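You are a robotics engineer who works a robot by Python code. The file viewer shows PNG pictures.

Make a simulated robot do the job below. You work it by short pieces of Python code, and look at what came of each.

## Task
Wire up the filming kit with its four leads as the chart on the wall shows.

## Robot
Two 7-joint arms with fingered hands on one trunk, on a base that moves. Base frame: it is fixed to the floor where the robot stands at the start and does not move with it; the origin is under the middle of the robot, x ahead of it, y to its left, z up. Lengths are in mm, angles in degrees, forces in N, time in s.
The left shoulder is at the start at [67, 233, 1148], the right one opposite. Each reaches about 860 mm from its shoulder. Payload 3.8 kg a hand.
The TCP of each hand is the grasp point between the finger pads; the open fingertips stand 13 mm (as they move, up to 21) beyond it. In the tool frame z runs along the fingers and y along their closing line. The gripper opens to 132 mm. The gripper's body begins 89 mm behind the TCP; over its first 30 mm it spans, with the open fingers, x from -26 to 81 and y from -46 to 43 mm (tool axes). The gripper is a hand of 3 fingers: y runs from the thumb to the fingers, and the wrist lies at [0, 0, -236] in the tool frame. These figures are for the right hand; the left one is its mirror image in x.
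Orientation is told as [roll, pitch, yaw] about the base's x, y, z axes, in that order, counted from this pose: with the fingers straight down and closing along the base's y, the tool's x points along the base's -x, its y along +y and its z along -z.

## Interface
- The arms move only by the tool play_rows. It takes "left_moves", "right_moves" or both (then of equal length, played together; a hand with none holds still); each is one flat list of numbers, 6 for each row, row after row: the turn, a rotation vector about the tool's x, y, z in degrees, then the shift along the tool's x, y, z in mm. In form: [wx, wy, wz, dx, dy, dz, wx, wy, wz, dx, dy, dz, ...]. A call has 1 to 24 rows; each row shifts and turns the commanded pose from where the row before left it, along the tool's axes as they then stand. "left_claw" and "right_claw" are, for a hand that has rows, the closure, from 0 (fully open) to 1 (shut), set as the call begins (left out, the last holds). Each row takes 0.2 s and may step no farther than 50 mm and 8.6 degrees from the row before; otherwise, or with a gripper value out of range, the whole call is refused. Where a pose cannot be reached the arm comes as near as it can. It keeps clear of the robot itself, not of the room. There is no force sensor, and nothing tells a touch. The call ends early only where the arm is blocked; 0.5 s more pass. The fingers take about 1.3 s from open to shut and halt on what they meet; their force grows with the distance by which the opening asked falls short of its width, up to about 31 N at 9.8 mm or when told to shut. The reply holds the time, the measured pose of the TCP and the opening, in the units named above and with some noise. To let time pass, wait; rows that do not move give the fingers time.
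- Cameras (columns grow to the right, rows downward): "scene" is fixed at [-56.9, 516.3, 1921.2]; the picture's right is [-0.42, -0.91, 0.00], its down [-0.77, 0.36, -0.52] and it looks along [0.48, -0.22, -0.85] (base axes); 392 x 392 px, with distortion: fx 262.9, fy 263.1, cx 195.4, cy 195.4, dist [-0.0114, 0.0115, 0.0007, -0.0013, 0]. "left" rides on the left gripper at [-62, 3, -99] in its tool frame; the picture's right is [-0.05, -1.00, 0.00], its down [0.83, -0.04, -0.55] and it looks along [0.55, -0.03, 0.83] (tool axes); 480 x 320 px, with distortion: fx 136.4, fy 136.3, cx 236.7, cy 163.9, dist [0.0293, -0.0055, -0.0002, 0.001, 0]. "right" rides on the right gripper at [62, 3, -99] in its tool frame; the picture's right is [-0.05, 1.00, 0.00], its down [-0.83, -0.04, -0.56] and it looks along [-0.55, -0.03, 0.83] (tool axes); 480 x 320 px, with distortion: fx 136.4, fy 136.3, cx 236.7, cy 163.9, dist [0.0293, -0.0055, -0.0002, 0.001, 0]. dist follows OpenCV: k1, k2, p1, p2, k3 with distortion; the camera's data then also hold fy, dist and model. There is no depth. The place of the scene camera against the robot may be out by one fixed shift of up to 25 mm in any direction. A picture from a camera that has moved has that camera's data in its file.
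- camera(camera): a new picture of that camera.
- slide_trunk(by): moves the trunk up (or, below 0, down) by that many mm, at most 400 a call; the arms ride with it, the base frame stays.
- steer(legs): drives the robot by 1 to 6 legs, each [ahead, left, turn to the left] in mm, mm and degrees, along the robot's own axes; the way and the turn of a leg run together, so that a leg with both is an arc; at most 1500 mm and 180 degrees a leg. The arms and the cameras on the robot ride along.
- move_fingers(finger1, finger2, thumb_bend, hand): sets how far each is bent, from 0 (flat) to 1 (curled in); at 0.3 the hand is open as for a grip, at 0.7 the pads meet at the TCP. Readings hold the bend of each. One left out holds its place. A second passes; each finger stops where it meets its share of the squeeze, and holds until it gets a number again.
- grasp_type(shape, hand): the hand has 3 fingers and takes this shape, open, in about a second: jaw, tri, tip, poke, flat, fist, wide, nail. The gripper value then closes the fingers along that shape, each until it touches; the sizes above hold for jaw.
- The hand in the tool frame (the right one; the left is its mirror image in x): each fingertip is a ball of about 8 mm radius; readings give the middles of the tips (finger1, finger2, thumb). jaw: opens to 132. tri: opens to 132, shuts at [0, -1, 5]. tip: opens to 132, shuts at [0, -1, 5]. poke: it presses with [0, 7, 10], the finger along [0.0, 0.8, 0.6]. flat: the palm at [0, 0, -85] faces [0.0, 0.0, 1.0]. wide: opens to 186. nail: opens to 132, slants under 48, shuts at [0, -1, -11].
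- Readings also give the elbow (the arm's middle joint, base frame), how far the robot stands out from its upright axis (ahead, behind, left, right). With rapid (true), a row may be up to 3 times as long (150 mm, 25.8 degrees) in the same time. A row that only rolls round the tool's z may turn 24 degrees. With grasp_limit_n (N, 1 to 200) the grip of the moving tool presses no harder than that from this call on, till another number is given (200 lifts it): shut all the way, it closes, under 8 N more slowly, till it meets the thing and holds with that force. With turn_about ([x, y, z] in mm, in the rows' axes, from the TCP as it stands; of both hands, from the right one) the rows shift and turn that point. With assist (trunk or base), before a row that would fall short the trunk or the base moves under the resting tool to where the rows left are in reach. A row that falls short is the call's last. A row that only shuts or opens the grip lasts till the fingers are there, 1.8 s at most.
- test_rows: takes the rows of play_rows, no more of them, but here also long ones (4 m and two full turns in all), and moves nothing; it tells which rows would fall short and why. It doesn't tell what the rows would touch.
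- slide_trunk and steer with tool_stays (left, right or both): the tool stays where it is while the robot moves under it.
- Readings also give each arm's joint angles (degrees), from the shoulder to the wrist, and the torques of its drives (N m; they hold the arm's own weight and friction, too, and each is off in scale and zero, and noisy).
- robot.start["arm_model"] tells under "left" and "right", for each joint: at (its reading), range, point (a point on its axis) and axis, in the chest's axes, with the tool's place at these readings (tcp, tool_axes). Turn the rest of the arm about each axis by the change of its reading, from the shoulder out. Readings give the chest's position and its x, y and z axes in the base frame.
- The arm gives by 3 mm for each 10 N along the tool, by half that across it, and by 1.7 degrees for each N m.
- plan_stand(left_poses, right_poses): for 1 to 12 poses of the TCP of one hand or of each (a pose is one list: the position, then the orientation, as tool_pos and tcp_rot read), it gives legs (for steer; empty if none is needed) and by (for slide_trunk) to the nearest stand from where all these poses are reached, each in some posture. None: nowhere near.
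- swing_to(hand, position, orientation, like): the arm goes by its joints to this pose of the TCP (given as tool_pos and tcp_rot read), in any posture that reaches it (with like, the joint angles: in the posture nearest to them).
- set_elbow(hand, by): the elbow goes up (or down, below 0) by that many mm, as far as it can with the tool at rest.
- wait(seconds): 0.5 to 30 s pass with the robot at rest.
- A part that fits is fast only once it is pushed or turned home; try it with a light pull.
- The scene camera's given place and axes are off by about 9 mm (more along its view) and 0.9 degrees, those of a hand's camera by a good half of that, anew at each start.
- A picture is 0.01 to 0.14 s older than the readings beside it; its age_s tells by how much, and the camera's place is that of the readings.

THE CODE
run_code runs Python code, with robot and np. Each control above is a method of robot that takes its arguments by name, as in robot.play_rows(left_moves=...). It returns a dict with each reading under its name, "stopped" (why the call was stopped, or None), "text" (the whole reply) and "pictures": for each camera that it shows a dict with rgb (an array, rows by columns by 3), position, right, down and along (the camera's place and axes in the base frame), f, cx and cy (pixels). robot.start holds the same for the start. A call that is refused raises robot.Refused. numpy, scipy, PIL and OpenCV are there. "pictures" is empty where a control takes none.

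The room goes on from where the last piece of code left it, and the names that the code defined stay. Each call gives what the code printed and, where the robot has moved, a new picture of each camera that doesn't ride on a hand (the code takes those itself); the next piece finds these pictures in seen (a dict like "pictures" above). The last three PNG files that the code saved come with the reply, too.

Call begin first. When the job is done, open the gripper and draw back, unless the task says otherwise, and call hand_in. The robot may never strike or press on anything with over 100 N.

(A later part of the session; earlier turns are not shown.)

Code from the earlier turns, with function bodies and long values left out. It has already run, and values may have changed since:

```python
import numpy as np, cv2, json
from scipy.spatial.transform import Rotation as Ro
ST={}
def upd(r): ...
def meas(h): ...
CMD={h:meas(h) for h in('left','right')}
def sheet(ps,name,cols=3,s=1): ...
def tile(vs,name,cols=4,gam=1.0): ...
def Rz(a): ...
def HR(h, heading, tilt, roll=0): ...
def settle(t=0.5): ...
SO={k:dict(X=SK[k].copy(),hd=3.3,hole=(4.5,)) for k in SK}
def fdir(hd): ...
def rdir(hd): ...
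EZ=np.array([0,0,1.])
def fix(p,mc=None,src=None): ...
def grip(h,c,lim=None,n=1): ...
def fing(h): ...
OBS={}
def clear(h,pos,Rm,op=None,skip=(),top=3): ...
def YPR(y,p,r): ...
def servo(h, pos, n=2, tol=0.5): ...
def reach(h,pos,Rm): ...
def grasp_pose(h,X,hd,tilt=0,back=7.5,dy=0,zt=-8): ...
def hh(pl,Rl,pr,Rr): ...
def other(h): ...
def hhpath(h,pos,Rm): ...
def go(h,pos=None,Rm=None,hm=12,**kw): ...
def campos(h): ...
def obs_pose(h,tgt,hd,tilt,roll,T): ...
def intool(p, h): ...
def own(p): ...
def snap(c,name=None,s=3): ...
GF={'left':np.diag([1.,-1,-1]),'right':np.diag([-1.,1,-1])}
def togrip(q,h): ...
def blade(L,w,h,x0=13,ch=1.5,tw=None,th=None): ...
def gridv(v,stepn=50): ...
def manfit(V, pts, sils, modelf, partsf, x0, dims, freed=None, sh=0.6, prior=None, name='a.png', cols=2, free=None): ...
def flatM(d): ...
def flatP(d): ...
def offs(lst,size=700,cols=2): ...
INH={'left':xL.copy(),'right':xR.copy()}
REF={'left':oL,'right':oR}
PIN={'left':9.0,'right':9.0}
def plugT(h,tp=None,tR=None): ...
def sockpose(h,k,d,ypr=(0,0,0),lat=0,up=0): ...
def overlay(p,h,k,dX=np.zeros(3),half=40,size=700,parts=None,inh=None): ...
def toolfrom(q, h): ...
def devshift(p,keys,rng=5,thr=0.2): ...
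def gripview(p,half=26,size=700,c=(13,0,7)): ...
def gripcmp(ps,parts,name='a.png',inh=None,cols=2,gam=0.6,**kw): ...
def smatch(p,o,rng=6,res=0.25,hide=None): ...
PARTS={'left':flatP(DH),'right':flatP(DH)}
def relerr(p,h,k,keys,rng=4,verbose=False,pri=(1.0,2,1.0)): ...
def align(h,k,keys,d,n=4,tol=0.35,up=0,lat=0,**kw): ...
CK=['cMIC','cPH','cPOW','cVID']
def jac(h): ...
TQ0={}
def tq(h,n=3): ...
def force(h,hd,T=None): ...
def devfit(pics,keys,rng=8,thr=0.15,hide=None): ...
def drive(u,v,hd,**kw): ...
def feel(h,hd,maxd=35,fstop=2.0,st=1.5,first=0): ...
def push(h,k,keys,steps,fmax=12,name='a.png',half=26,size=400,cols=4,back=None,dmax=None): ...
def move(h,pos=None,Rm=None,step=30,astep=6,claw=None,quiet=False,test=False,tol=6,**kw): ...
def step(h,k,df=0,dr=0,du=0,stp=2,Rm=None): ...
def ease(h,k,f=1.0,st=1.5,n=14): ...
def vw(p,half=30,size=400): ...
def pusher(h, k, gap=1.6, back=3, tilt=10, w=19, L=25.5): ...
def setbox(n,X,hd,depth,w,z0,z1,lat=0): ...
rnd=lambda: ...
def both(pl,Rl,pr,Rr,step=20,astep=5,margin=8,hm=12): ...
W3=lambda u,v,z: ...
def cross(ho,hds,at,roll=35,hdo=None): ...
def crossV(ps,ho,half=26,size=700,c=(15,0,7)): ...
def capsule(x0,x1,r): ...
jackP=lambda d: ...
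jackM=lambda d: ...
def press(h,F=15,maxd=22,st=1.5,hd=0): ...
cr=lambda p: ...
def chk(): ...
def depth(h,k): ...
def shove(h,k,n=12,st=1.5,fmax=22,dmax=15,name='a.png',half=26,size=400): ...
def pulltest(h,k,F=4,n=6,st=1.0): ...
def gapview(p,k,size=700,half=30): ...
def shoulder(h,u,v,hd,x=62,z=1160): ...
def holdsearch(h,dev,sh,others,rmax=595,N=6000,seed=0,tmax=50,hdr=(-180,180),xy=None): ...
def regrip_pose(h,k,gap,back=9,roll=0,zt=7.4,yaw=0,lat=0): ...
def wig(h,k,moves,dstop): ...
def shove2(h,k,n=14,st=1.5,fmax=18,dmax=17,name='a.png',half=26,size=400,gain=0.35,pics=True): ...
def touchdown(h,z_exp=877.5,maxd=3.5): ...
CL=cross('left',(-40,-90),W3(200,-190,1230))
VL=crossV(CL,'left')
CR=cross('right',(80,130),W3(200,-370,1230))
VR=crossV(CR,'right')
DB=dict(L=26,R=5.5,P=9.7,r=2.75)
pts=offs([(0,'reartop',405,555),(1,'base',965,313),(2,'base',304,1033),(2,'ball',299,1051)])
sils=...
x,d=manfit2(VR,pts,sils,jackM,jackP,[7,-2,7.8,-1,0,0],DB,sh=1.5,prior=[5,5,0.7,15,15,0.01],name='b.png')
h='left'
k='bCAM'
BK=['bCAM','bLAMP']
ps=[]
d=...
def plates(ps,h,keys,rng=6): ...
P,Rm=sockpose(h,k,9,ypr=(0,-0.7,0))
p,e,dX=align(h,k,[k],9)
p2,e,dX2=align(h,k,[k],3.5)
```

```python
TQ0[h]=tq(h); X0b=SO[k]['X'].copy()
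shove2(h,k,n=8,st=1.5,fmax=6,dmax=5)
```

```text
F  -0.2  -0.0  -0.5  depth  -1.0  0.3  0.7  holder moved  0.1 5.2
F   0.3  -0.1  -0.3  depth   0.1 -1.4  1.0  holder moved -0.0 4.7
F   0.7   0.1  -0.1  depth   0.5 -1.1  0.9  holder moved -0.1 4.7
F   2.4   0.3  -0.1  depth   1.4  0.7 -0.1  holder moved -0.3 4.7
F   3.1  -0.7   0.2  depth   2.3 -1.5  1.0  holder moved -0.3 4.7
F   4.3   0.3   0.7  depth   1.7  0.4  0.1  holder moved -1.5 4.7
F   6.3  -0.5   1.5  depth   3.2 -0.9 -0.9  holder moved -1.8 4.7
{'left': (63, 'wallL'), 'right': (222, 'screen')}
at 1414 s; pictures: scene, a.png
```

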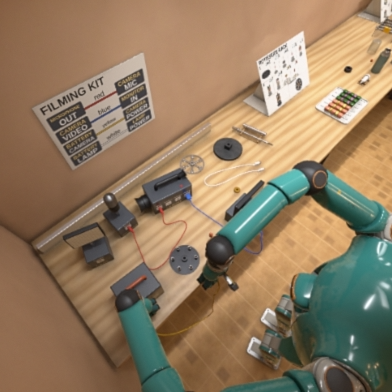

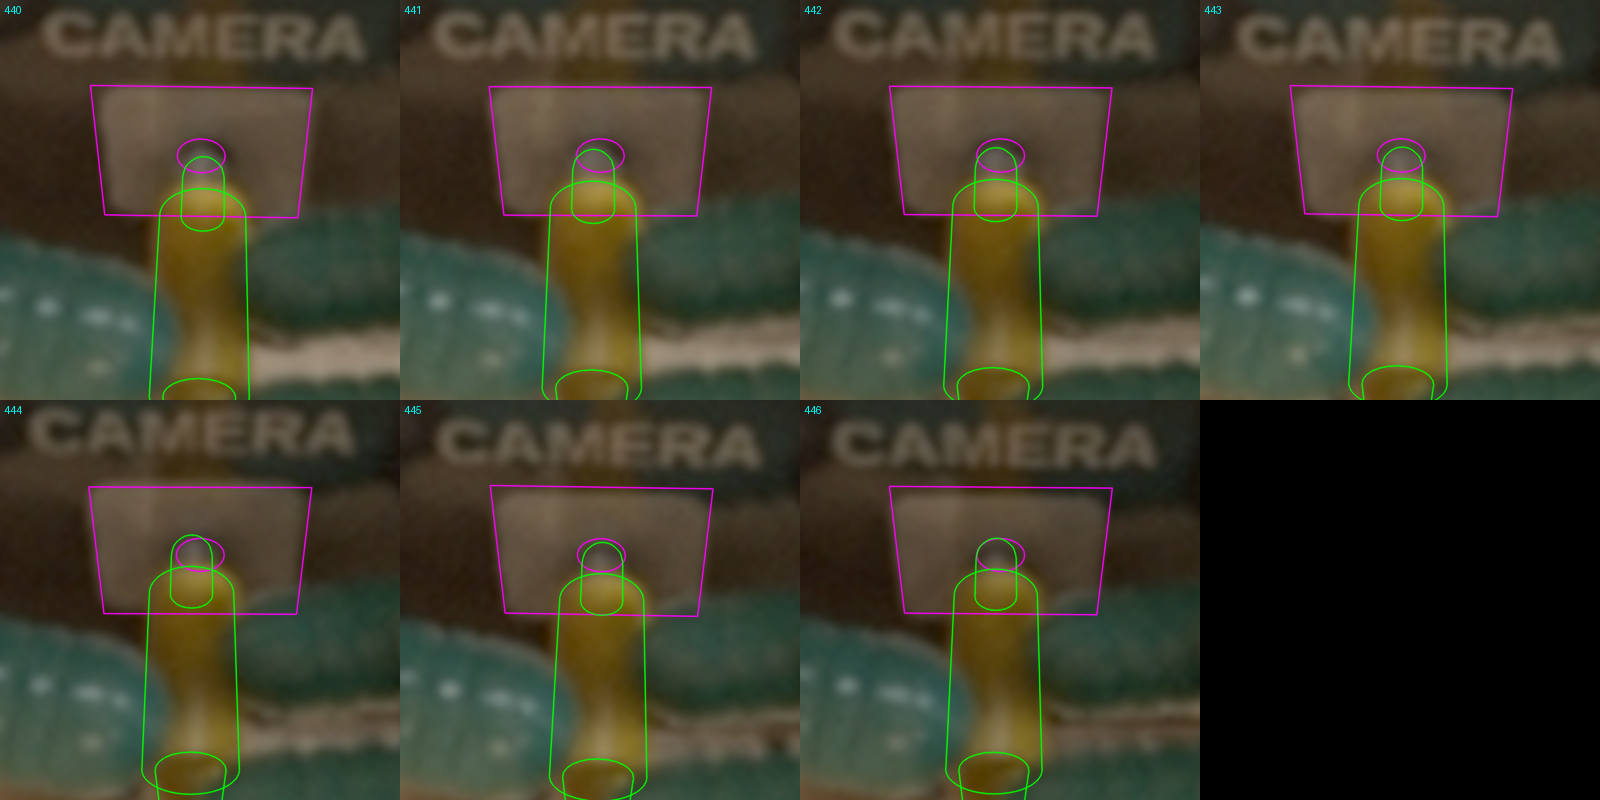

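```python
grip(h,1,lim=18); settle()
shove2(h,k,n=8,st=1.5,fmax=13,dmax=9)
```

```text
F   7.8  -1.1  -0.2  depth   3.7 -1.3 -0.4  holder moved -0.1 3.5
F  10.6  -0.2  -1.7  depth   5.6 -0.1  0.0  holder moved -0.2 3.5
F  12.3  -0.6  -1.2  depth   6.1 -0.3  0.2  holder moved -0.3 3.2
F   9.3  -0.2  -0.4  depth   8.8 -0.1  0.8  holder moved -0.4 3.2
F  10.2  -0.1  -0.4  depth   9.3 -0.1  0.9  holder moved -0.6 3.2
{'left': (67, 'wallL'), 'right': (224, 'screen')}
at 1417 s; pictures: scene, a.png
```

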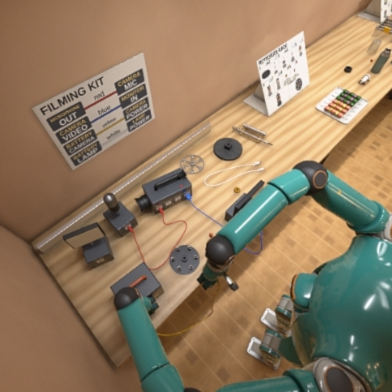

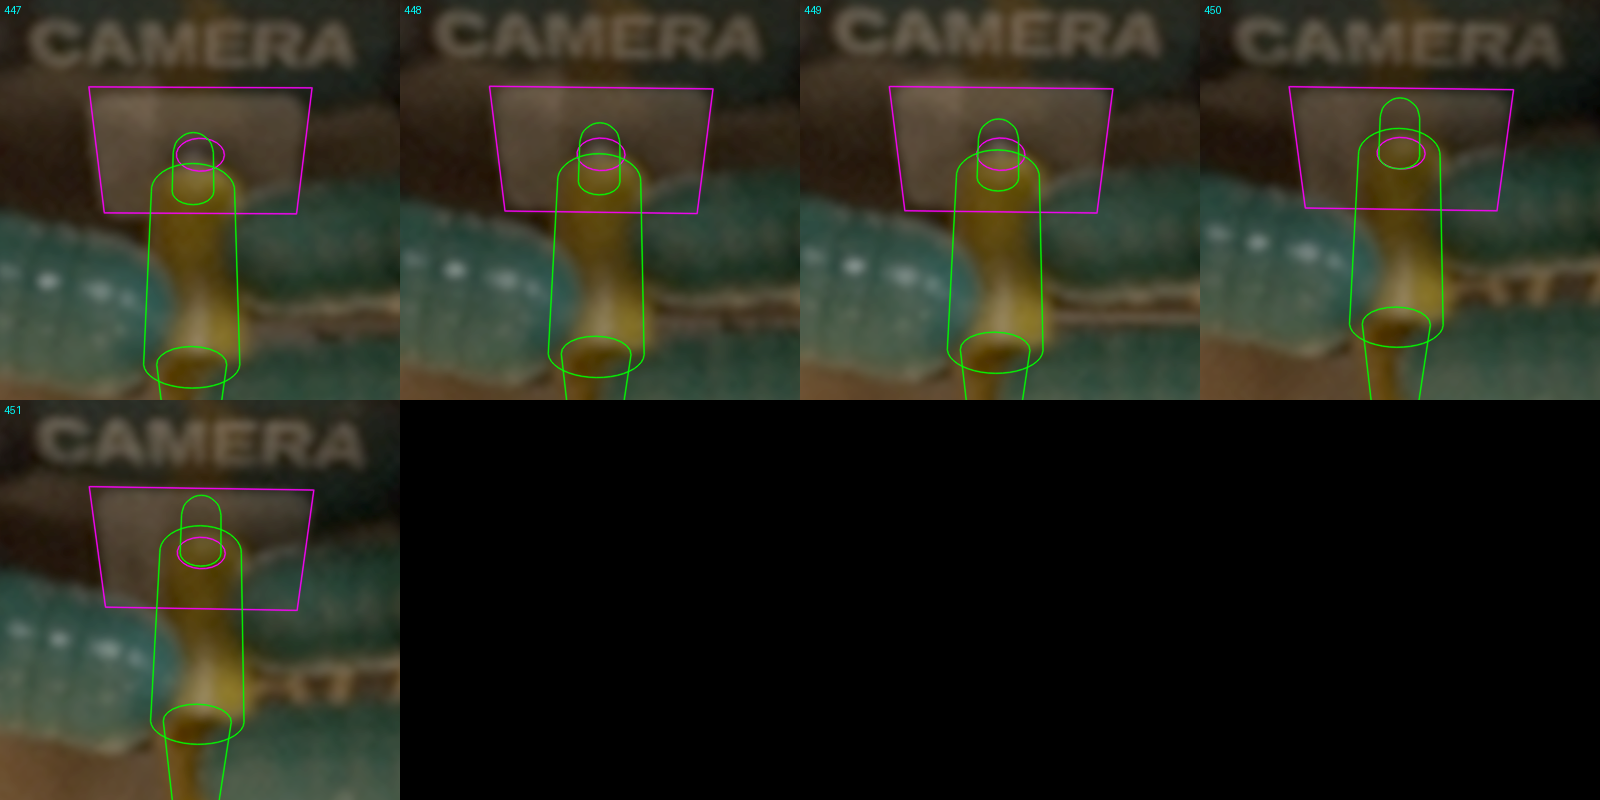

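```python
shove2(h,k,n=4,st=1.2,fmax=14,dmax=11.3)
ease(h,k,1.0,1.5); b=pulltest(h,k)
def letgo(h,k,c=0.84):
    hd=SO[k]['hd']; grip(h,c); settle(); fing(h)
    Rm=CMD[h][1]; move(h,CMD[h][0]-4*fdir(hd)-10*Rm[:,2],step=4,quiet=True); move(h,CMD[h][0]-10*fdir(hd)-25*Rm[:,2],step=8,quiet=True); settle(); return snap(h)
a=letgo(h,k)
Pv=SO[k]['X']-26*fdir(15.8)+70*rdir(15.8)+[0,0,50]; Rv=HR(h,15.8-90,0); print(clear(h,Pv,Rv))
go(h,CMD[h][0]-30*fdir(15.8)+20*rdir(15.8)+[0,0,40],quiet=True,margin=3); print(chk())
go(h,Pv-40*fdir(15.8)+[0,0,20],Rv,quiet=True); print(chk()); go(h,Pv,Rv,quiet=True,margin=3,step=12); settle(); p=snap(h); print(chk())
tile([overlay(a,h,k,half=36,size=700),gapview(p,k)],'b.png',2,gam=0.8)
```

```text
F  11.1  -0.2  -0.6  depth   9.3 -0.1  0.9  holder moved -0.2 3.2
F  13.6  -0.6  -0.7  depth   9.6 -1.3  0.3  holder moved  0.3 3.2
F  14.1   0.5  -1.5  depth  11.8 -1.6  0.3  holder moved  0.2 3.2
{'left': (67, 'wallL'), 'right': (224, 'screen')}
ease [(10.1, -21.1), (8.3, -21.1), (4.4, -21.3), (2.5, -21.4), (-1.8, -21.8)]
pull [(-2.4, 10.0), (-3.2, 9.9), (-5.3, 9.9)]
back [(-1.6, 10.0), (0.4, 10.0), (4.0, 10.1), (7.2, 10.3)]
ease [(5.4, -22.6), (2.0, -22.6), (1.8, -22.6), (-1.0, -22.7)]
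left nail open 21.2 bend [0.69, 0.69, 0.53] tips [[-12.5, 17.9, -10.8], [12.7, 18.8, -10.6], [0.3, -18.9, -12.0]]
[(-8.6, 'bat'), (2.7, 'bathandle'), (97.9, 'bench')]
{'left': (49, 'wallL'), 'right': (221, 'screen')}
{'left': (51, 'wallL'), 'right': (218, 'screen')}
Traceback (most recent call last):
  File "code191", line 9, in <module>
    go(h,Pv-40*fdir(15.8)+[0,0,20],Rv,quiet=True); print(chk()); go(h,Pv,Rv,quiet=True,margin=3,step=12); settle(); p=snap(h); print(chk())
                                                                 ~~^^^^^^^^^^^^^^^^^^^^^^^^^^^^^^^^^^^^^
  File "code69", line 17, in go
    return _go(h,pos,Rm,**kw)
  File "code36", line 29, in go
    if c[0][0]<margin: raise RuntimeError('too near: %s'%c)
                       ^^^^^^^^^^^^^^^^^^^^^^^^^^^^^^^^^^^^
RuntimeError: too near: [(-8.6, 'bat'), (2.7, 'bathandle'), (97.9, 'bench')]
at 1434 s; pictures: scene, a.png
```

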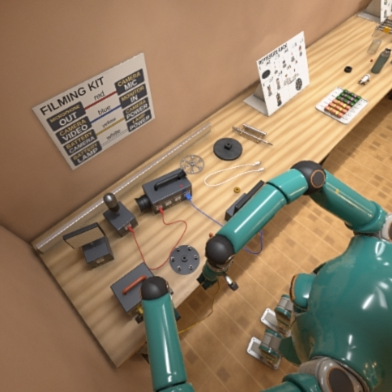

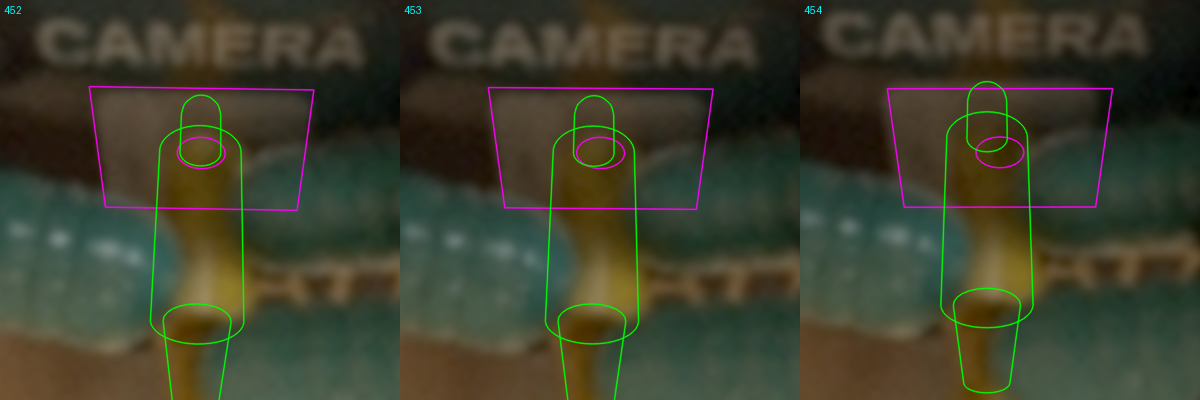

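```python
Pv=SO[k]['X']-30*fdir(15.8)+70*rdir(15.8)+[0,0,72]; print(clear(h,Pv,Rv))
go(h,Pv,Rv,quiet=True,margin=3,step=12); settle(); p=snap(h); print(chk())
tile([overlay(a,h,k,half=36,size=700),gapview(p,k)],'b.png',2,gam=0.8)
```

```text
[(13.4, 'bat'), (14.9, 'bathandle'), (119.9, 'bench')]
{'left': (64, 'wallL'), 'right': (220, 'screen')}
at 1435 s; pictures: scene, b.png
```

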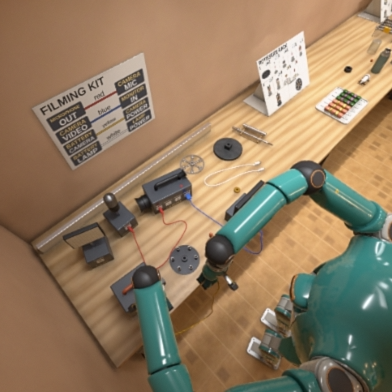

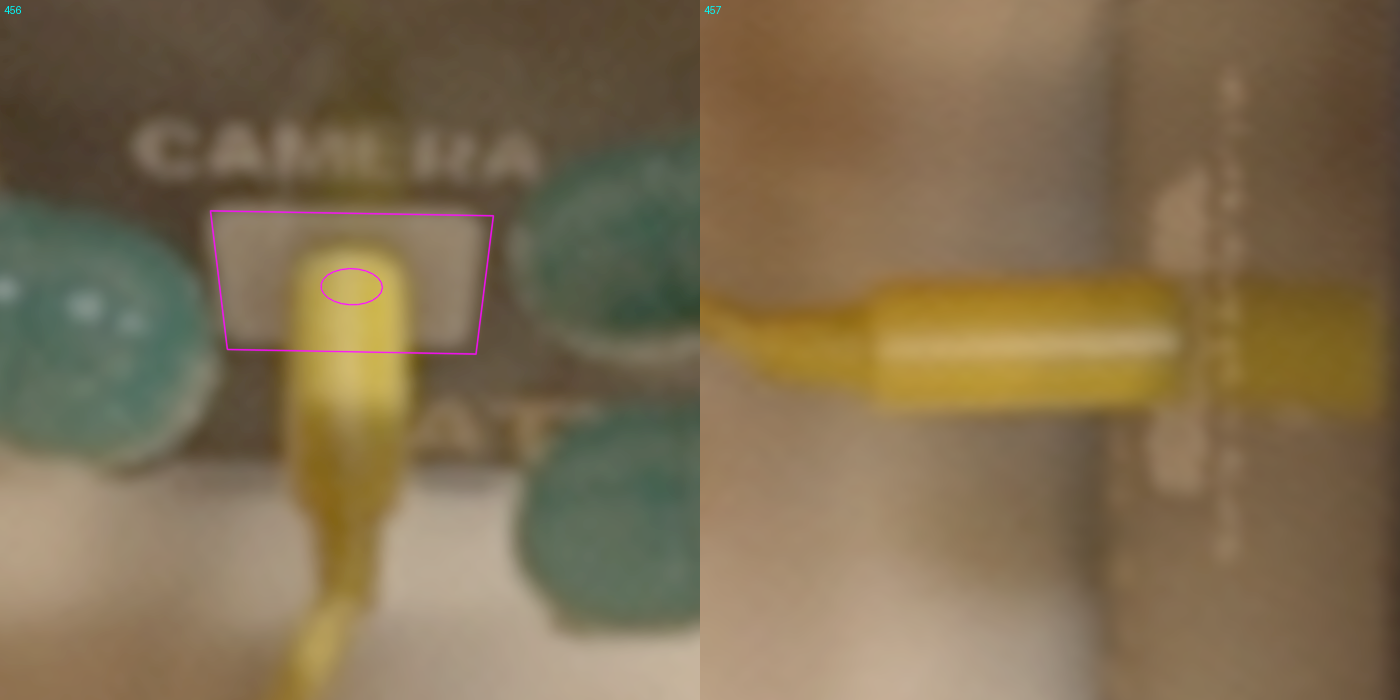

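```python
for kk in BK: SO[kk]['X']=SO[kk]['X']+1.0*fdir(15.8)
go(h,Pv-30*fdir(15.8)+[0,0,90],quiet=True,margin=3); go(h,W3(340,440,1150),HR(h,20,0),quiet=True); print(chk())
upd(robot.grasp_type(shape='jaw',hand='left')); grip('left',0.97)
hc=SO['cPOW']['hd']
OBS['button']={'c':np.array([549,317,983.]),'R':np.eye(3),'h':np.array([14,14,8.])}
OBS['eyep']={'c':np.array([590,275,1016.]),'R':Rz(hc),'h':np.array([16,30,16.])}
def plugbox(n,k,w,hh_): OBS[n]={'c':SO[k]['X']-19*fdir(SO[k]['hd']),'R':Rz(SO[k]['hd']),'h':np.array([19,w/2,hh_/2])}
plugbox('pVID','cVID',21,10); plugbox('pMIC','cMIC',11,11); plugbox('pOUT','mOUT',11,11); plugbox('pBCAM','bCAM',11,11); plugbox('pMON','monIN',19,10)
for roll in(-15,-20,-25,-30):
    P,Rm=sockpose('right','cPOW',-9.5,ypr=(0,-2,roll)); print(roll,clear('right',P,Rm,top=4),np.linalg.norm(P-236*Rm[:,2]-shoulder('right',55,190,14)))
P,Rm=sockpose('right','cPOW',-9.5,ypr=(0,-2,-22))
res=holdsearch('left','cam',shoulder('left',55,190,14),[(P,Rm),(P-40*Rm[:,2]-30*fdir(hc),Rm)],N=8000,xy=((-35,45),(-40,25)))
```

```text
{'left': (106, 'wallL'), 'right': (223, 'screen')}
-15 [(-1.3, 'cam'), (1.8, 'pVID'), (9.5, 'button'), (18.6, 'pMIC')] 582.9461485438907
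-20 [(-2.0, 'cam'), (4.4, 'pVID'), (10.1, 'button'), (14.1, 'pMIC')] 595.4723115484707
-25 [(-2.2, 'cam'), (7.2, 'pVID'), (10.5, 'pMIC'), (10.8, 'button')] 608.1033140803179
-30 [(-3.0, 'cam'), (8.5, 'pMIC'), (9.9, 'pVID'), (11.4, 'button')] 620.7395695743274
5.8 (10.3, 'camhandle') 11.4 [43.  4.] 155 16 169 586
0.2 (5.0, 'camhandle') 34.6 [ 41. -28.] 180 15 -170 593
-1.0 (3.2, 'camhandle') 19.6 [41.  5.] 219 14 174 593
-4.1 (1.7, 'camhandle') 15.9 [ 43. -38.] 148 20 -161 585
-5.2 (1.6, 'camhandle') 1.4 [33. 11.] 111 33 162 584
-5.8 (-2.5, 'camhandle') 21.9 [31. -5.] 168 11 164 590
at 1447 s; pictures: scene
```

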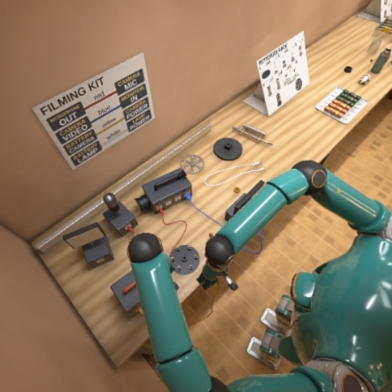

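```python
both(W3(400,440,1150),HR('left',20,0),W3(370,270,1040),HR('right',8,0)); print(chk())
drive(-30,120,22,tool_stays='both')
both(W3(520,400,1170),HR('left',20,10),W3(470,220,1020),HR('right',8,0)); print(chk())
drive(58,195,15,tool_stays='both'); print(ST['right_elbow'],ST['chest position'])
settle(); a=snap('left'); b=snap('right'); sheet([a,b],'a.png',2,2)
```

```text
{'left': (154, 'wallL'), 'right': (163, 'screen')}
drive None [-70.3 100.6  22.3] uv [-31.65 118.58] arms (33, 'wallL') (172, 'screen')
{'left': (97, 'wallL'), 'right': (140, 'screen')}
drive None [-14.3 206.7  14.8] uv [ 57.26 199.13] arms (3, 'wallL') (147, 'screen')
[367.9, 79.1, 1327.1] [-4.7, 207.8, 1152.1]
at 1461 s; pictures: scene, a.png
```

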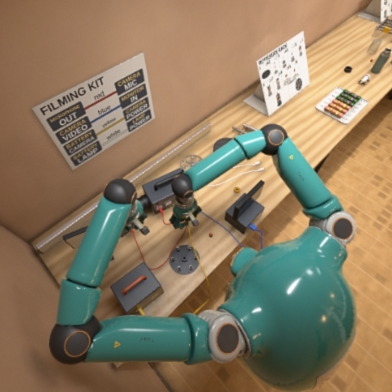

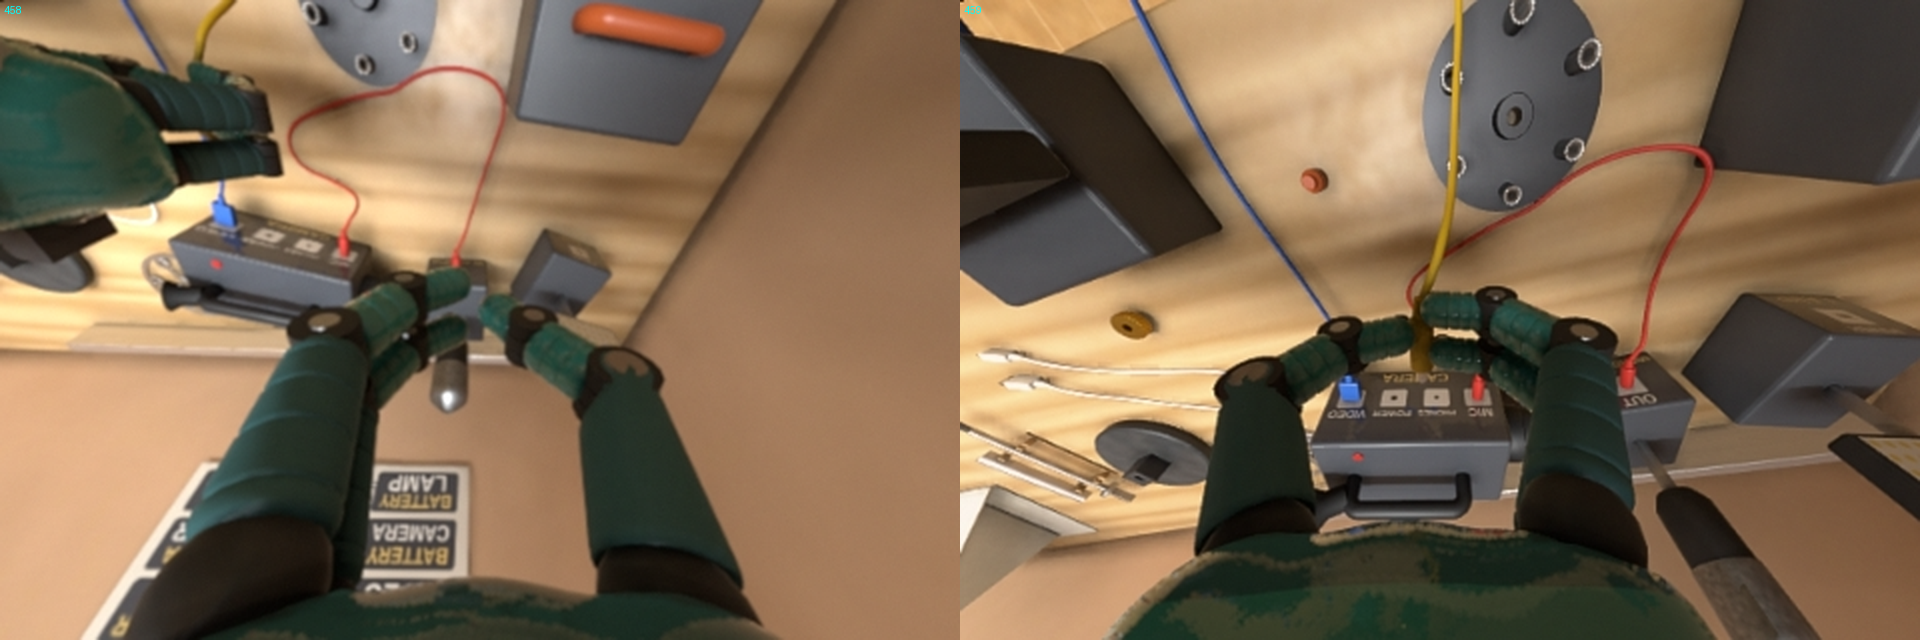

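```python
print(ST['left_elbow'],ST['stands out'])
r=upd(robot.set_elbow(hand='left',by=70)); print(r['stopped'],ST['left_elbow'],chk())
go('left',[500,500,1170],HR('left',100,0),quiet=True); print(chk()); go('left',[560,440,1150],HR('left',186,-10),quiet=True); print(chk())
b=OBS['cam']; C=b['c']+b['R']@np.array([39,-14,0]); C[2]=981+8
Rh=Ro.from_rotvec(np.radians(12)*np.cross(EZ,fdir(165))).as_matrix()@HR('left',186,0)
T=np.array([[12,9.5,5],[-12,9.5,5],[0,-10,4.]])@Rh.T; Ph=C-T[np.argmin(T[:,2])]
P,Rm=sockpose('right','cPOW',-9.5,ypr=(0,-3,-20))
print(Ph,(Ph+T-b['c'])@b['R'],clear('left',Ph,Rh),hh(Ph,Rh,P,Rm),clear('right',P,Rm),reach('left',Ph-[0,0,8],Rh)[1][:200])
```

```text
[79.4, 710.0, 1326.1] [466.0, 280.0, 536.0, 303.0]
None [46.1, 676.5, 1392.1] {'left': (23, 'wallL'), 'right': (148, 'screen')}
{'left': (186, 'wallL'), 'right': (139, 'screen')}
{'left': (217, 'wallL'), 'right': (144, 'screen')}
[630.18 354.02 996.93] [[ 39.   -14.    59.5 ]
 [ 62.54 -13.7   64.16]
 [ 50.54 -33.22  64.26]] [(1.0, 'cam'), (8.5, 'camhandle'), (14.8, 'eyep')] 29.024977227763088 [(-1.1, 'cam'), (4.1, 'pVID'), (11.0, 'button')] every row is in reach
left fingertips at the last pose, as now bent (base frame): [[641.0, 365.0, 987.0], [617.0, 363.0, 983.0], [631.0, 343.0, 988.0]]
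at 1470 s; pictures: scene
```

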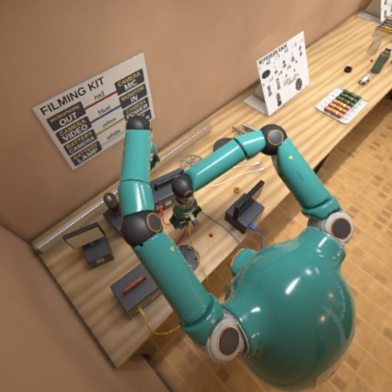

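```python
go('left',Ph+[0,0,60],Rh,step=15,margin=2,quiet=True); servo('left',Ph+[0,0,60]); go('left',CMD['left'][0]-[0,0,53],step=6,margin=2,quiet=True); servo('left',Ph+[0,0,7])
grip('left',0.97,lim=30)
press('left',14); print(force('left',hc)); a=snap('left','b.png',2)
h='right'; k='cPOW'; ps=[]
for d,lat,up in((55,-15,45),(40,-5,20),(26,0,0)):
    P,Rm=sockpose(h,k,d,ypr=(0,-3,-20),lat=lat,up=up); go(h,P,Rm,step=12,quiet=True,margin=2); settle(); ps.append(snap(h)); print(chk())
plates(ps,h,CK[1:3])
tile([overlay(p,h,k,parts=PARTS[h],half=60,size=530) for p in ps],'a.png',3)
```

```text
Traceback (most recent call last):
  File "code196", line 1, in <module>
    go('left',Ph+[0,0,60],Rh,step=15,margin=2,quiet=True); servo('left',Ph+[0,0,60]); go('left',CMD['left'][0]-[0,0,53],step=6,margin=2,quiet=True); servo('left',Ph+[0,0,7])
    ~~^^^^^^^^^^^^^^^^^^^^^^^^^^^^^^^^^^^^^^^^^^^^^^^^^^^
  File "code69", line 17, in go
    return _go(h,pos,Rm,**kw)
  File "code36", line 32, in go
    if not ok: raise RuntimeError(t)
               ^^^^^^^^^^^^^^^^^^^^^
RuntimeError: left hand would fall short: row 5 (row 5: the arm would meet the other arm; short by 15.0 mm and 0.0 degrees; the last pose is in reach with the trunk moved by -50.0 mm; with assist the robot looks for a place from which the rows are in reach)
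left fingertips at the last pose, as now bent (base frame): [[641.0, 365.0, 1055.0], [617.0, 363.0, 1051.0], [631.0, 343.0, 1056.0]]
at 1470 s; pictures: scene
```

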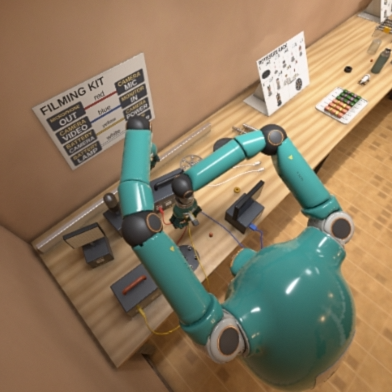

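```python
go('left',[540,560,1230],HR('left',110,0,0),quiet=True); print(chk())
go('left',[520,600,1230],HR('left',20,20,0),quiet=True); print(chk())
h='right'; k='cPOW'; ps=[]
for d,lat,up in((55,-15,45),(40,-5,20),(26,0,0)):
    P,Rm=sockpose(h,k,d,ypr=(0,-3,-18),lat=lat,up=up); go(h,P,Rm,step=12,quiet=True,margin=1); settle(); ps.append(snap(h)); print(chk())
plates(ps,h,CK[1:3])
tile([overlay(p,h,k,parts=PARTS[h],half=60,size=530) for p in ps],'a.png',3)
gripcmp([REF['right'],ps[0],ps[2]],PARTS['right'],'b.png',cols=3,size=520)
```

```text
Traceback (most recent call last):
  File "code197", line 1, in <module>
    go('left',[540,560,1230],HR('left',110,0,0),quiet=True); print(chk())
    ~~^^^^^^^^^^^^^^^^^^^^^^^^^^^^^^^^^^^^^^^^^^^^^^^^^^^^^
  File "code69", line 17, in go
    return _go(h,pos,Rm,**kw)
  File "code36", line 32, in go
    if not ok: raise RuntimeError(t)
               ^^^^^^^^^^^^^^^^^^^^^
RuntimeError: left hand would fall short: row 10, 11, 12, 13 (row 10: the arm is stretched; short by 5.0 mm and 2.0 degrees; no clear posture reaches the last pose from here; it does with the base 100.0 mm ahead and 0.0 to the left; it does with the tool turned by [27.0, -13.0, 0.0] degrees about the base axes; with assist the robot looks for a place from which the rows are in reach)
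left fingertips at the last pose, as now bent (base frame): [[552.0, 553.0, 1226.0], [544.0, 575.0, 1226.0], [528.0, 557.0, 1227.0]]
at 1470 s; pictures: scene
```

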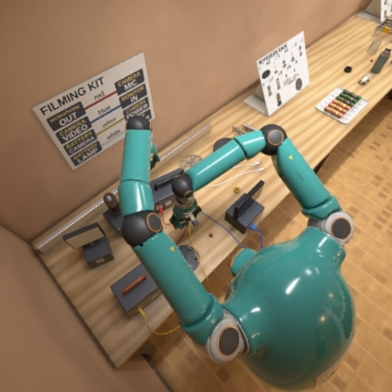

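```python
go('left',[510,520,1180],HR('left',110,0,0),quiet=True); print(chk())
go('left',[500,570,1190],HR('left',40,10,0),quiet=True); print(chk())
go('left',[520,610,1200],HR('left',30,15,0),quiet=True); print(chk())
h='right'; k='cPOW'; ps=[]
for d,lat,up in((55,-15,45),(40,-5,20),(26,0,0)):
    P,Rm=sockpose(h,k,d,ypr=(0,-3,-18),lat=lat,up=up); go(h,P,Rm,step=12,quiet=True,margin=1); settle(); ps.append(snap(h)); print(chk())
plates(ps,h,CK[1:3])
tile([overlay(p,h,k,parts=PARTS[h],half=60,size=530) for p in ps],'a.png',3)
gripcmp([REF['right'],ps[0],ps[2]],PARTS['right'],'b.png',cols=3,size=520)
```

```text
{'left': (180, 'wallL'), 'right': (146, 'screen')}
{'left': (123, 'wallL'), 'right': (145, 'screen')}
{'left': (114, 'wallL'), 'right': (145, 'screen')}
{'left': (112, 'wallL'), 'right': (108, 'screen')}
{'left': (114, 'wallL'), 'right': (89, 'screen')}
{'left': (114, 'wallL'), 'right': (77, 'screen')}
460 [('cPH', (0.037, 0.0, array([-0.8,  1.9]))), ('cPOW', (0.036, 0.19, array([-0.9,  2.1])))]
461 [('cPH', (0.038, 0.01, array([0.3, 0.2]))), ('cPOW', (0.036, 0.0, array([0.4, 0.4])))]
462 [('cPH', (0.065, 0.23, array([-0.1,  0.2]))), ('cPOW', (0.04, 0.0, array([0.1, 0.3])))]
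at 1482 s; pictures: scene, a.png, b.png
```

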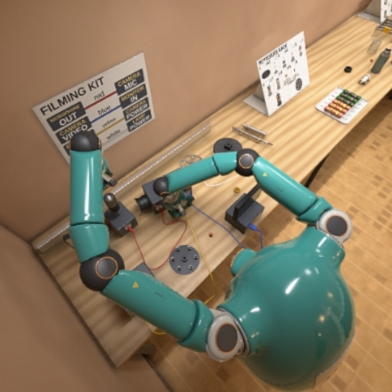

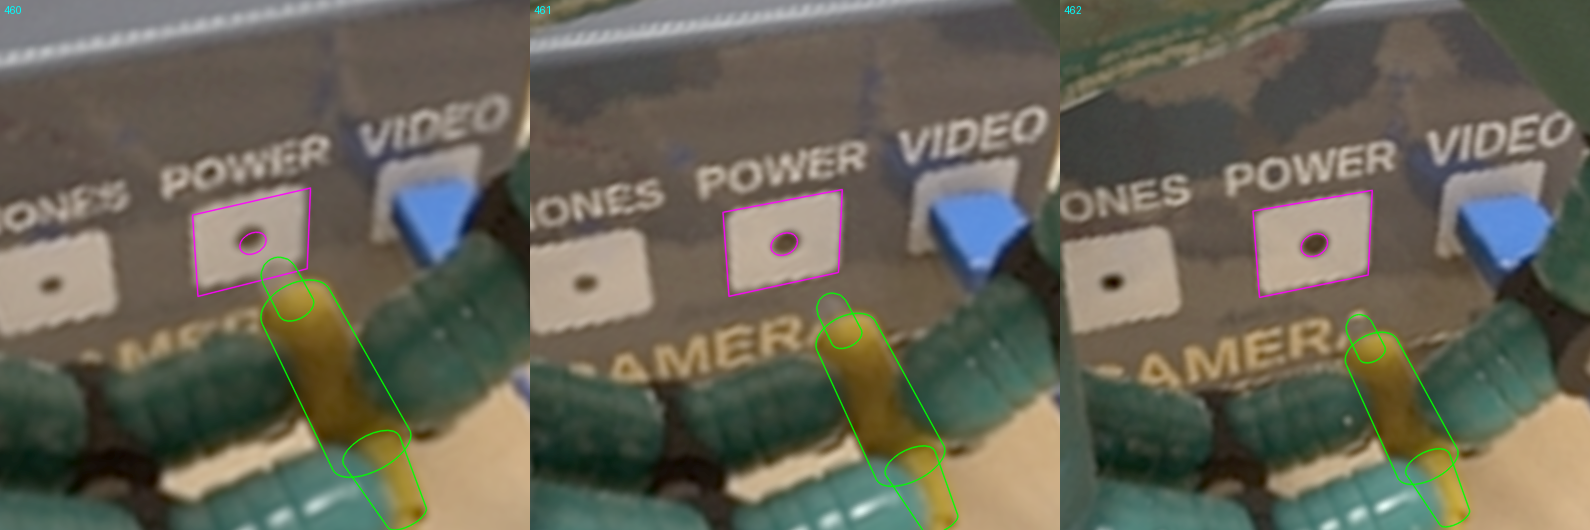

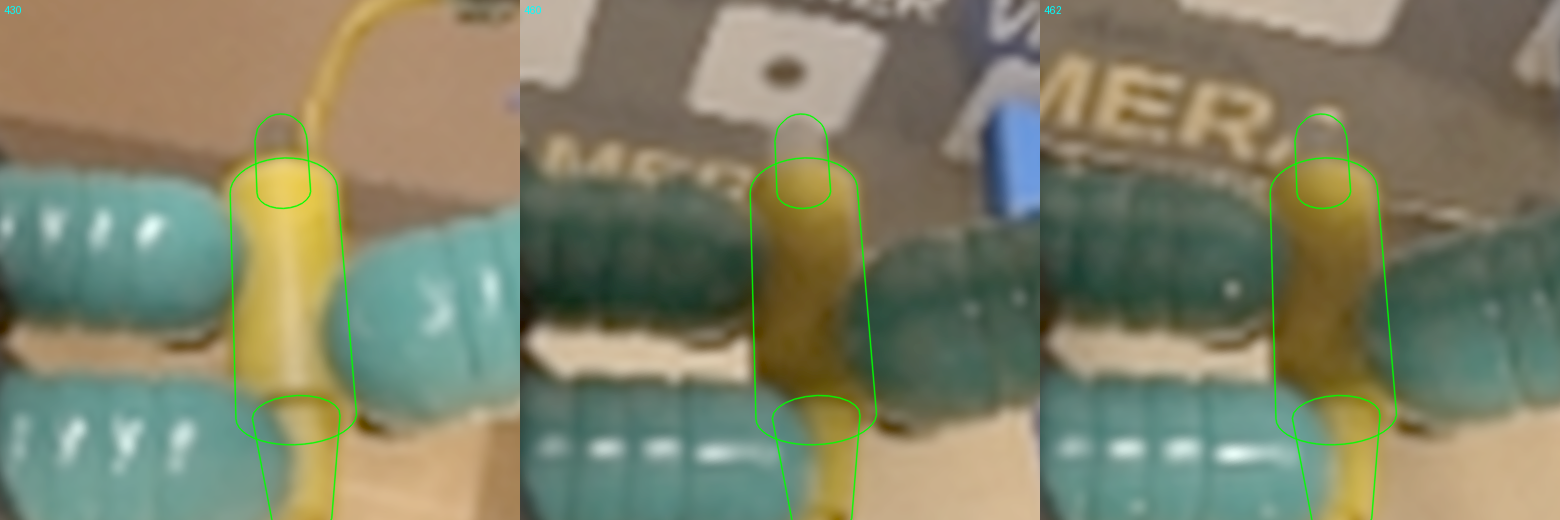

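```python
P,Rm=sockpose(h,k,-14,ypr=(0,-3,-21)); print(reach(h,P,Rm)[1][:200])
P,Rm=sockpose(h,k,18,ypr=(0,-3,-21)); go(h,P,Rm,step=4,margin=1,quiet=True)
P,Rm=sockpose(h,k,9,ypr=(0,-3,-21)); go(h,P,Rm,step=4,margin=1,quiet=True)
p,e,dX=align(h,k,[k],9)
p2,e,dX2=align(h,k,[k],3.5); print(chk())
tile([overlay(p2,h,k,dX2,parts=PARTS[h],half=22,size=700),overlay(p2,h,k,dX2,half=60,size=700)],'b.png',2)
TQ0[h]=tq(h)
shove2(h,k,n=8,st=1.5,fmax=6,dmax=5)
```

```text
every row is in reach
right fingertips at the last pose, as now bent (base frame): [[497.0, 351.0, 925.0], [520.0, 356.0, 923.0], [512.0, 334.0, 933.0]]
pic 463 tip fwd/right/up [-10.11   0.31  -0.62] ang [  0.15  -3.08 -21.11] dX(f,r,u) [0.39 0.54 0.52] ['cPOW']
pic 464 tip fwd/right/up [-9.1  -0.12  0.64] ang [  0.16  -3.09 -21.11] dX(f,r,u) [-0.29  0.77 -0.25] ['cPOW']
pic 465 tip fwd/right/up [-9.09 -0.11  0.65] ang [  0.16  -3.09 -21.11] dX(f,r,u) [-0.3   0.79 -0.26] ['cPOW']
pic 466 tip fwd/right/up [-8.56  0.13 -0.86] ang [  0.15  -3.09 -21.1 ] dX(f,r,u) [ 0.63 -0.6   0.66] ['cPOW']
pic 467 tip fwd/right/up [-8.61  0.1  -0.81] ang [  0.15  -3.09 -21.1 ] dX(f,r,u) [ 0.58 -0.59  0.61] ['cPOW']
pic 468 tip fwd/right/up [-4.13 -0.92  0.25] ang [  0.16  -3.11 -21.11] dX(f,r,u) [ 0.56 -0.01  0.62] ['cPOW']
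pic 469 tip fwd/right/up [-2.8  -0.21 -0.35] ang [  0.15  -3.1  -21.1 ] dX(f,r,u) [-0.03  0.02 -0.03] ['cPOW']
pic 470 tip fwd/right/up [-3.15  0.75 -0.43] ang [  0.15  -3.09 -21.11] dX(f,r,u) [-0.13  0.77 -0.06] ['cPOW']
{'left': (114, 'wallL'), 'right': (63, 'screen')}
F   0.3   0.4  -0.5  depth  -2.6 -0.1  1.5  holder moved  0.0 5.2
F   0.2   0.2  -0.4  depth   0.5 -0.9  1.5  holder moved  0.0 5.2
F   0.4   0.5  -0.1  depth   0.8  0.3  0.6  holder moved  0.0 5.2
F   1.2   0.1  -0.8  depth   2.0  0.7  0.6  holder moved -0.1 5.0
F   2.7  -0.4   0.3  depth   2.6 -1.0  0.2  holder moved -0.3 5.0
F   3.0   0.3  -0.0  depth   4.5 -0.2  1.1  holder moved -0.4 4.9
F   4.9   0.3  -0.5  depth   5.0 -0.4  0.9  holder moved -0.7 4.4
F   7.0   1.3  -1.1  depth   4.7 -0.5  0.5  holder moved -0.9 4.3
{'left': (114, 'wallL'), 'right': (62, 'screen')}
at 1497 s; pictures: scene, b.png, a.png
```

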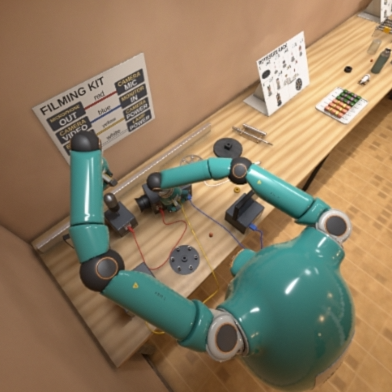

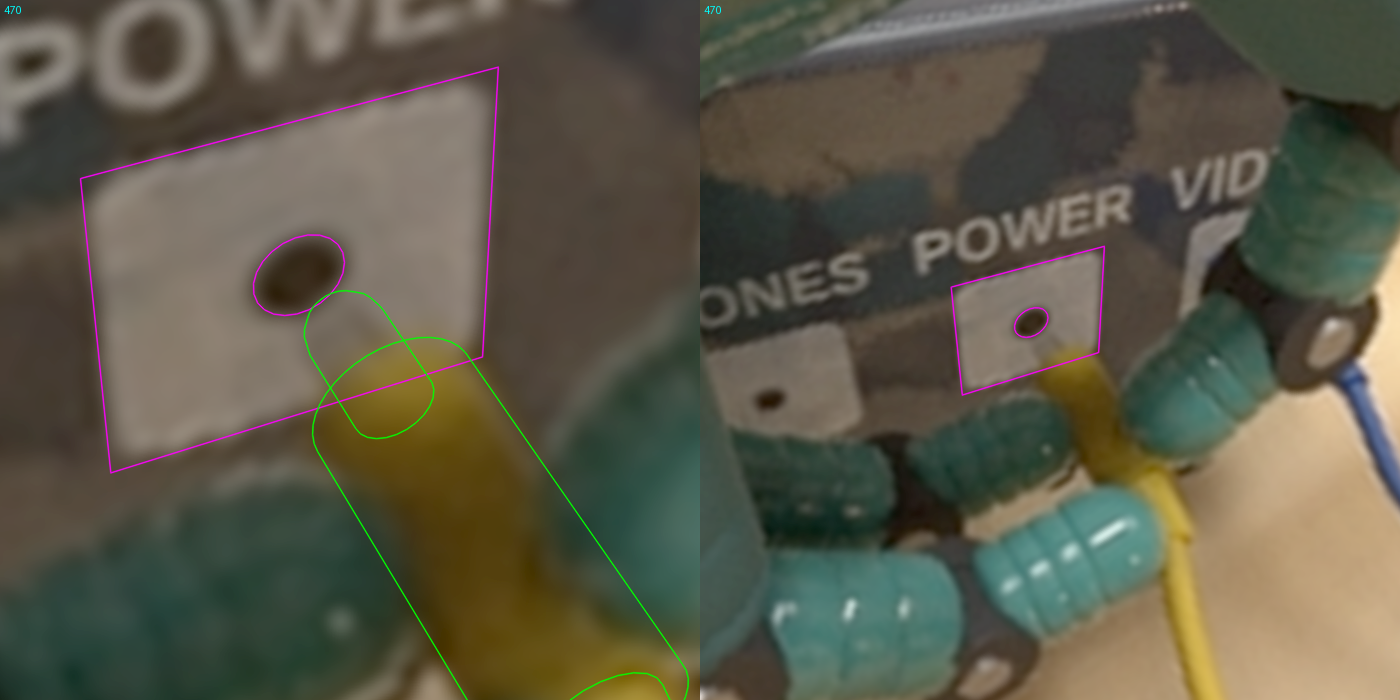

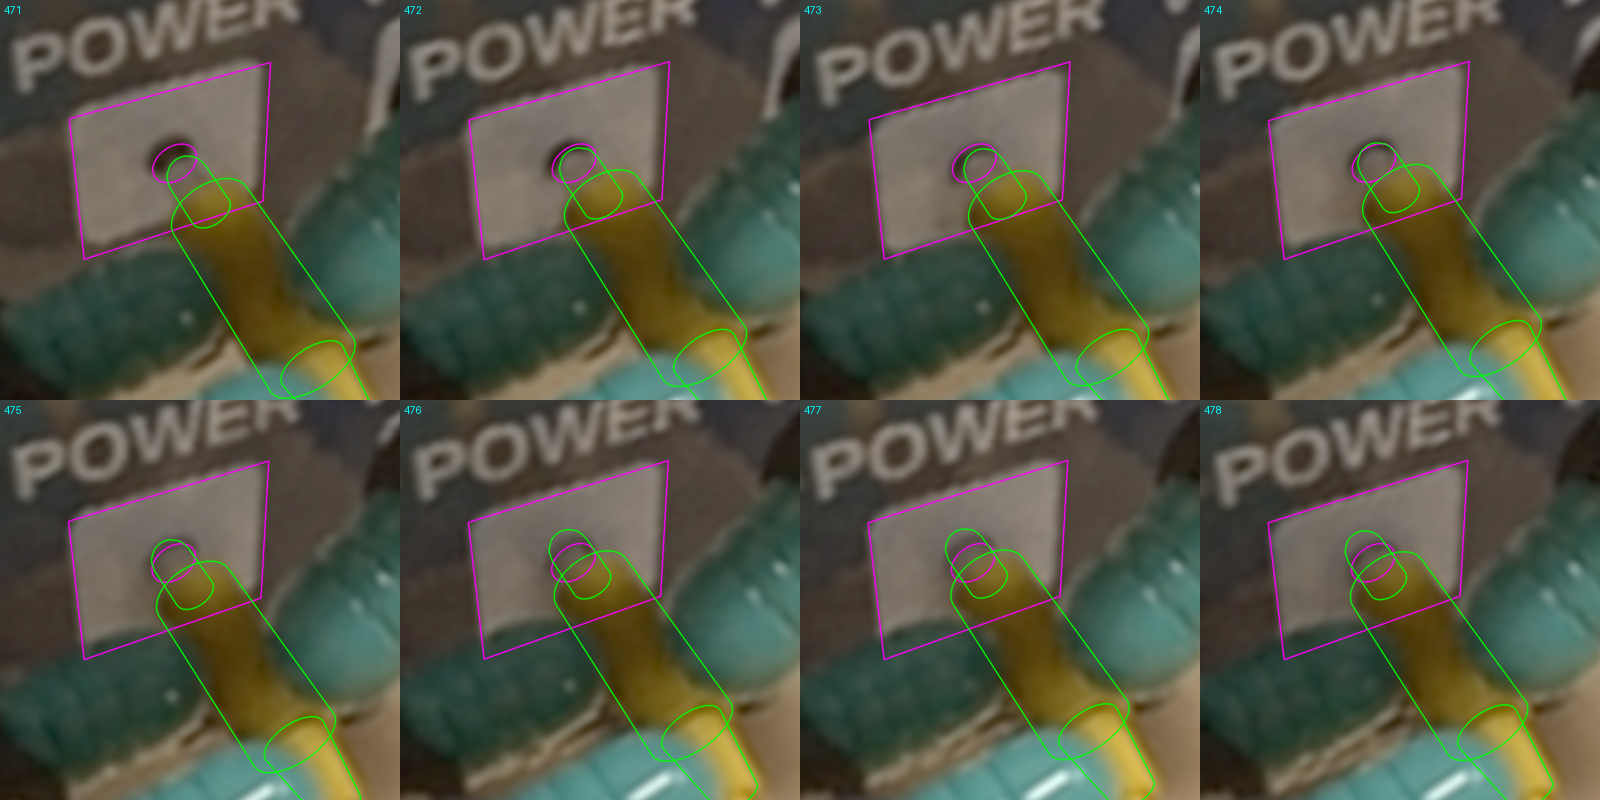

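```python
grip(h,1,lim=18); settle()
shove2(h,k,n=8,st=1.5,fmax=15,dmax=10)
```

```text
F   9.1   0.1  -0.5  depth   6.2 -0.1 -0.5  holder moved -0.4 3.0
F  10.9   0.4  -1.3  depth   6.9 -0.1  0.5  holder moved -1.5 3.0
F  12.6  -0.9  -0.7  depth   8.5 -0.5  0.2  holder moved -1.9 2.6
F  13.3   0.2  -1.1  depth   9.5 -0.5  1.0  holder moved -1.8 2.5
F  11.0   0.4  -0.7  depth  11.3  0.5  0.6  holder moved -1.5 2.5
{'left': (114, 'wallL'), 'right': (59, 'screen')}
at 1500 s; pictures: scene, a.png
```

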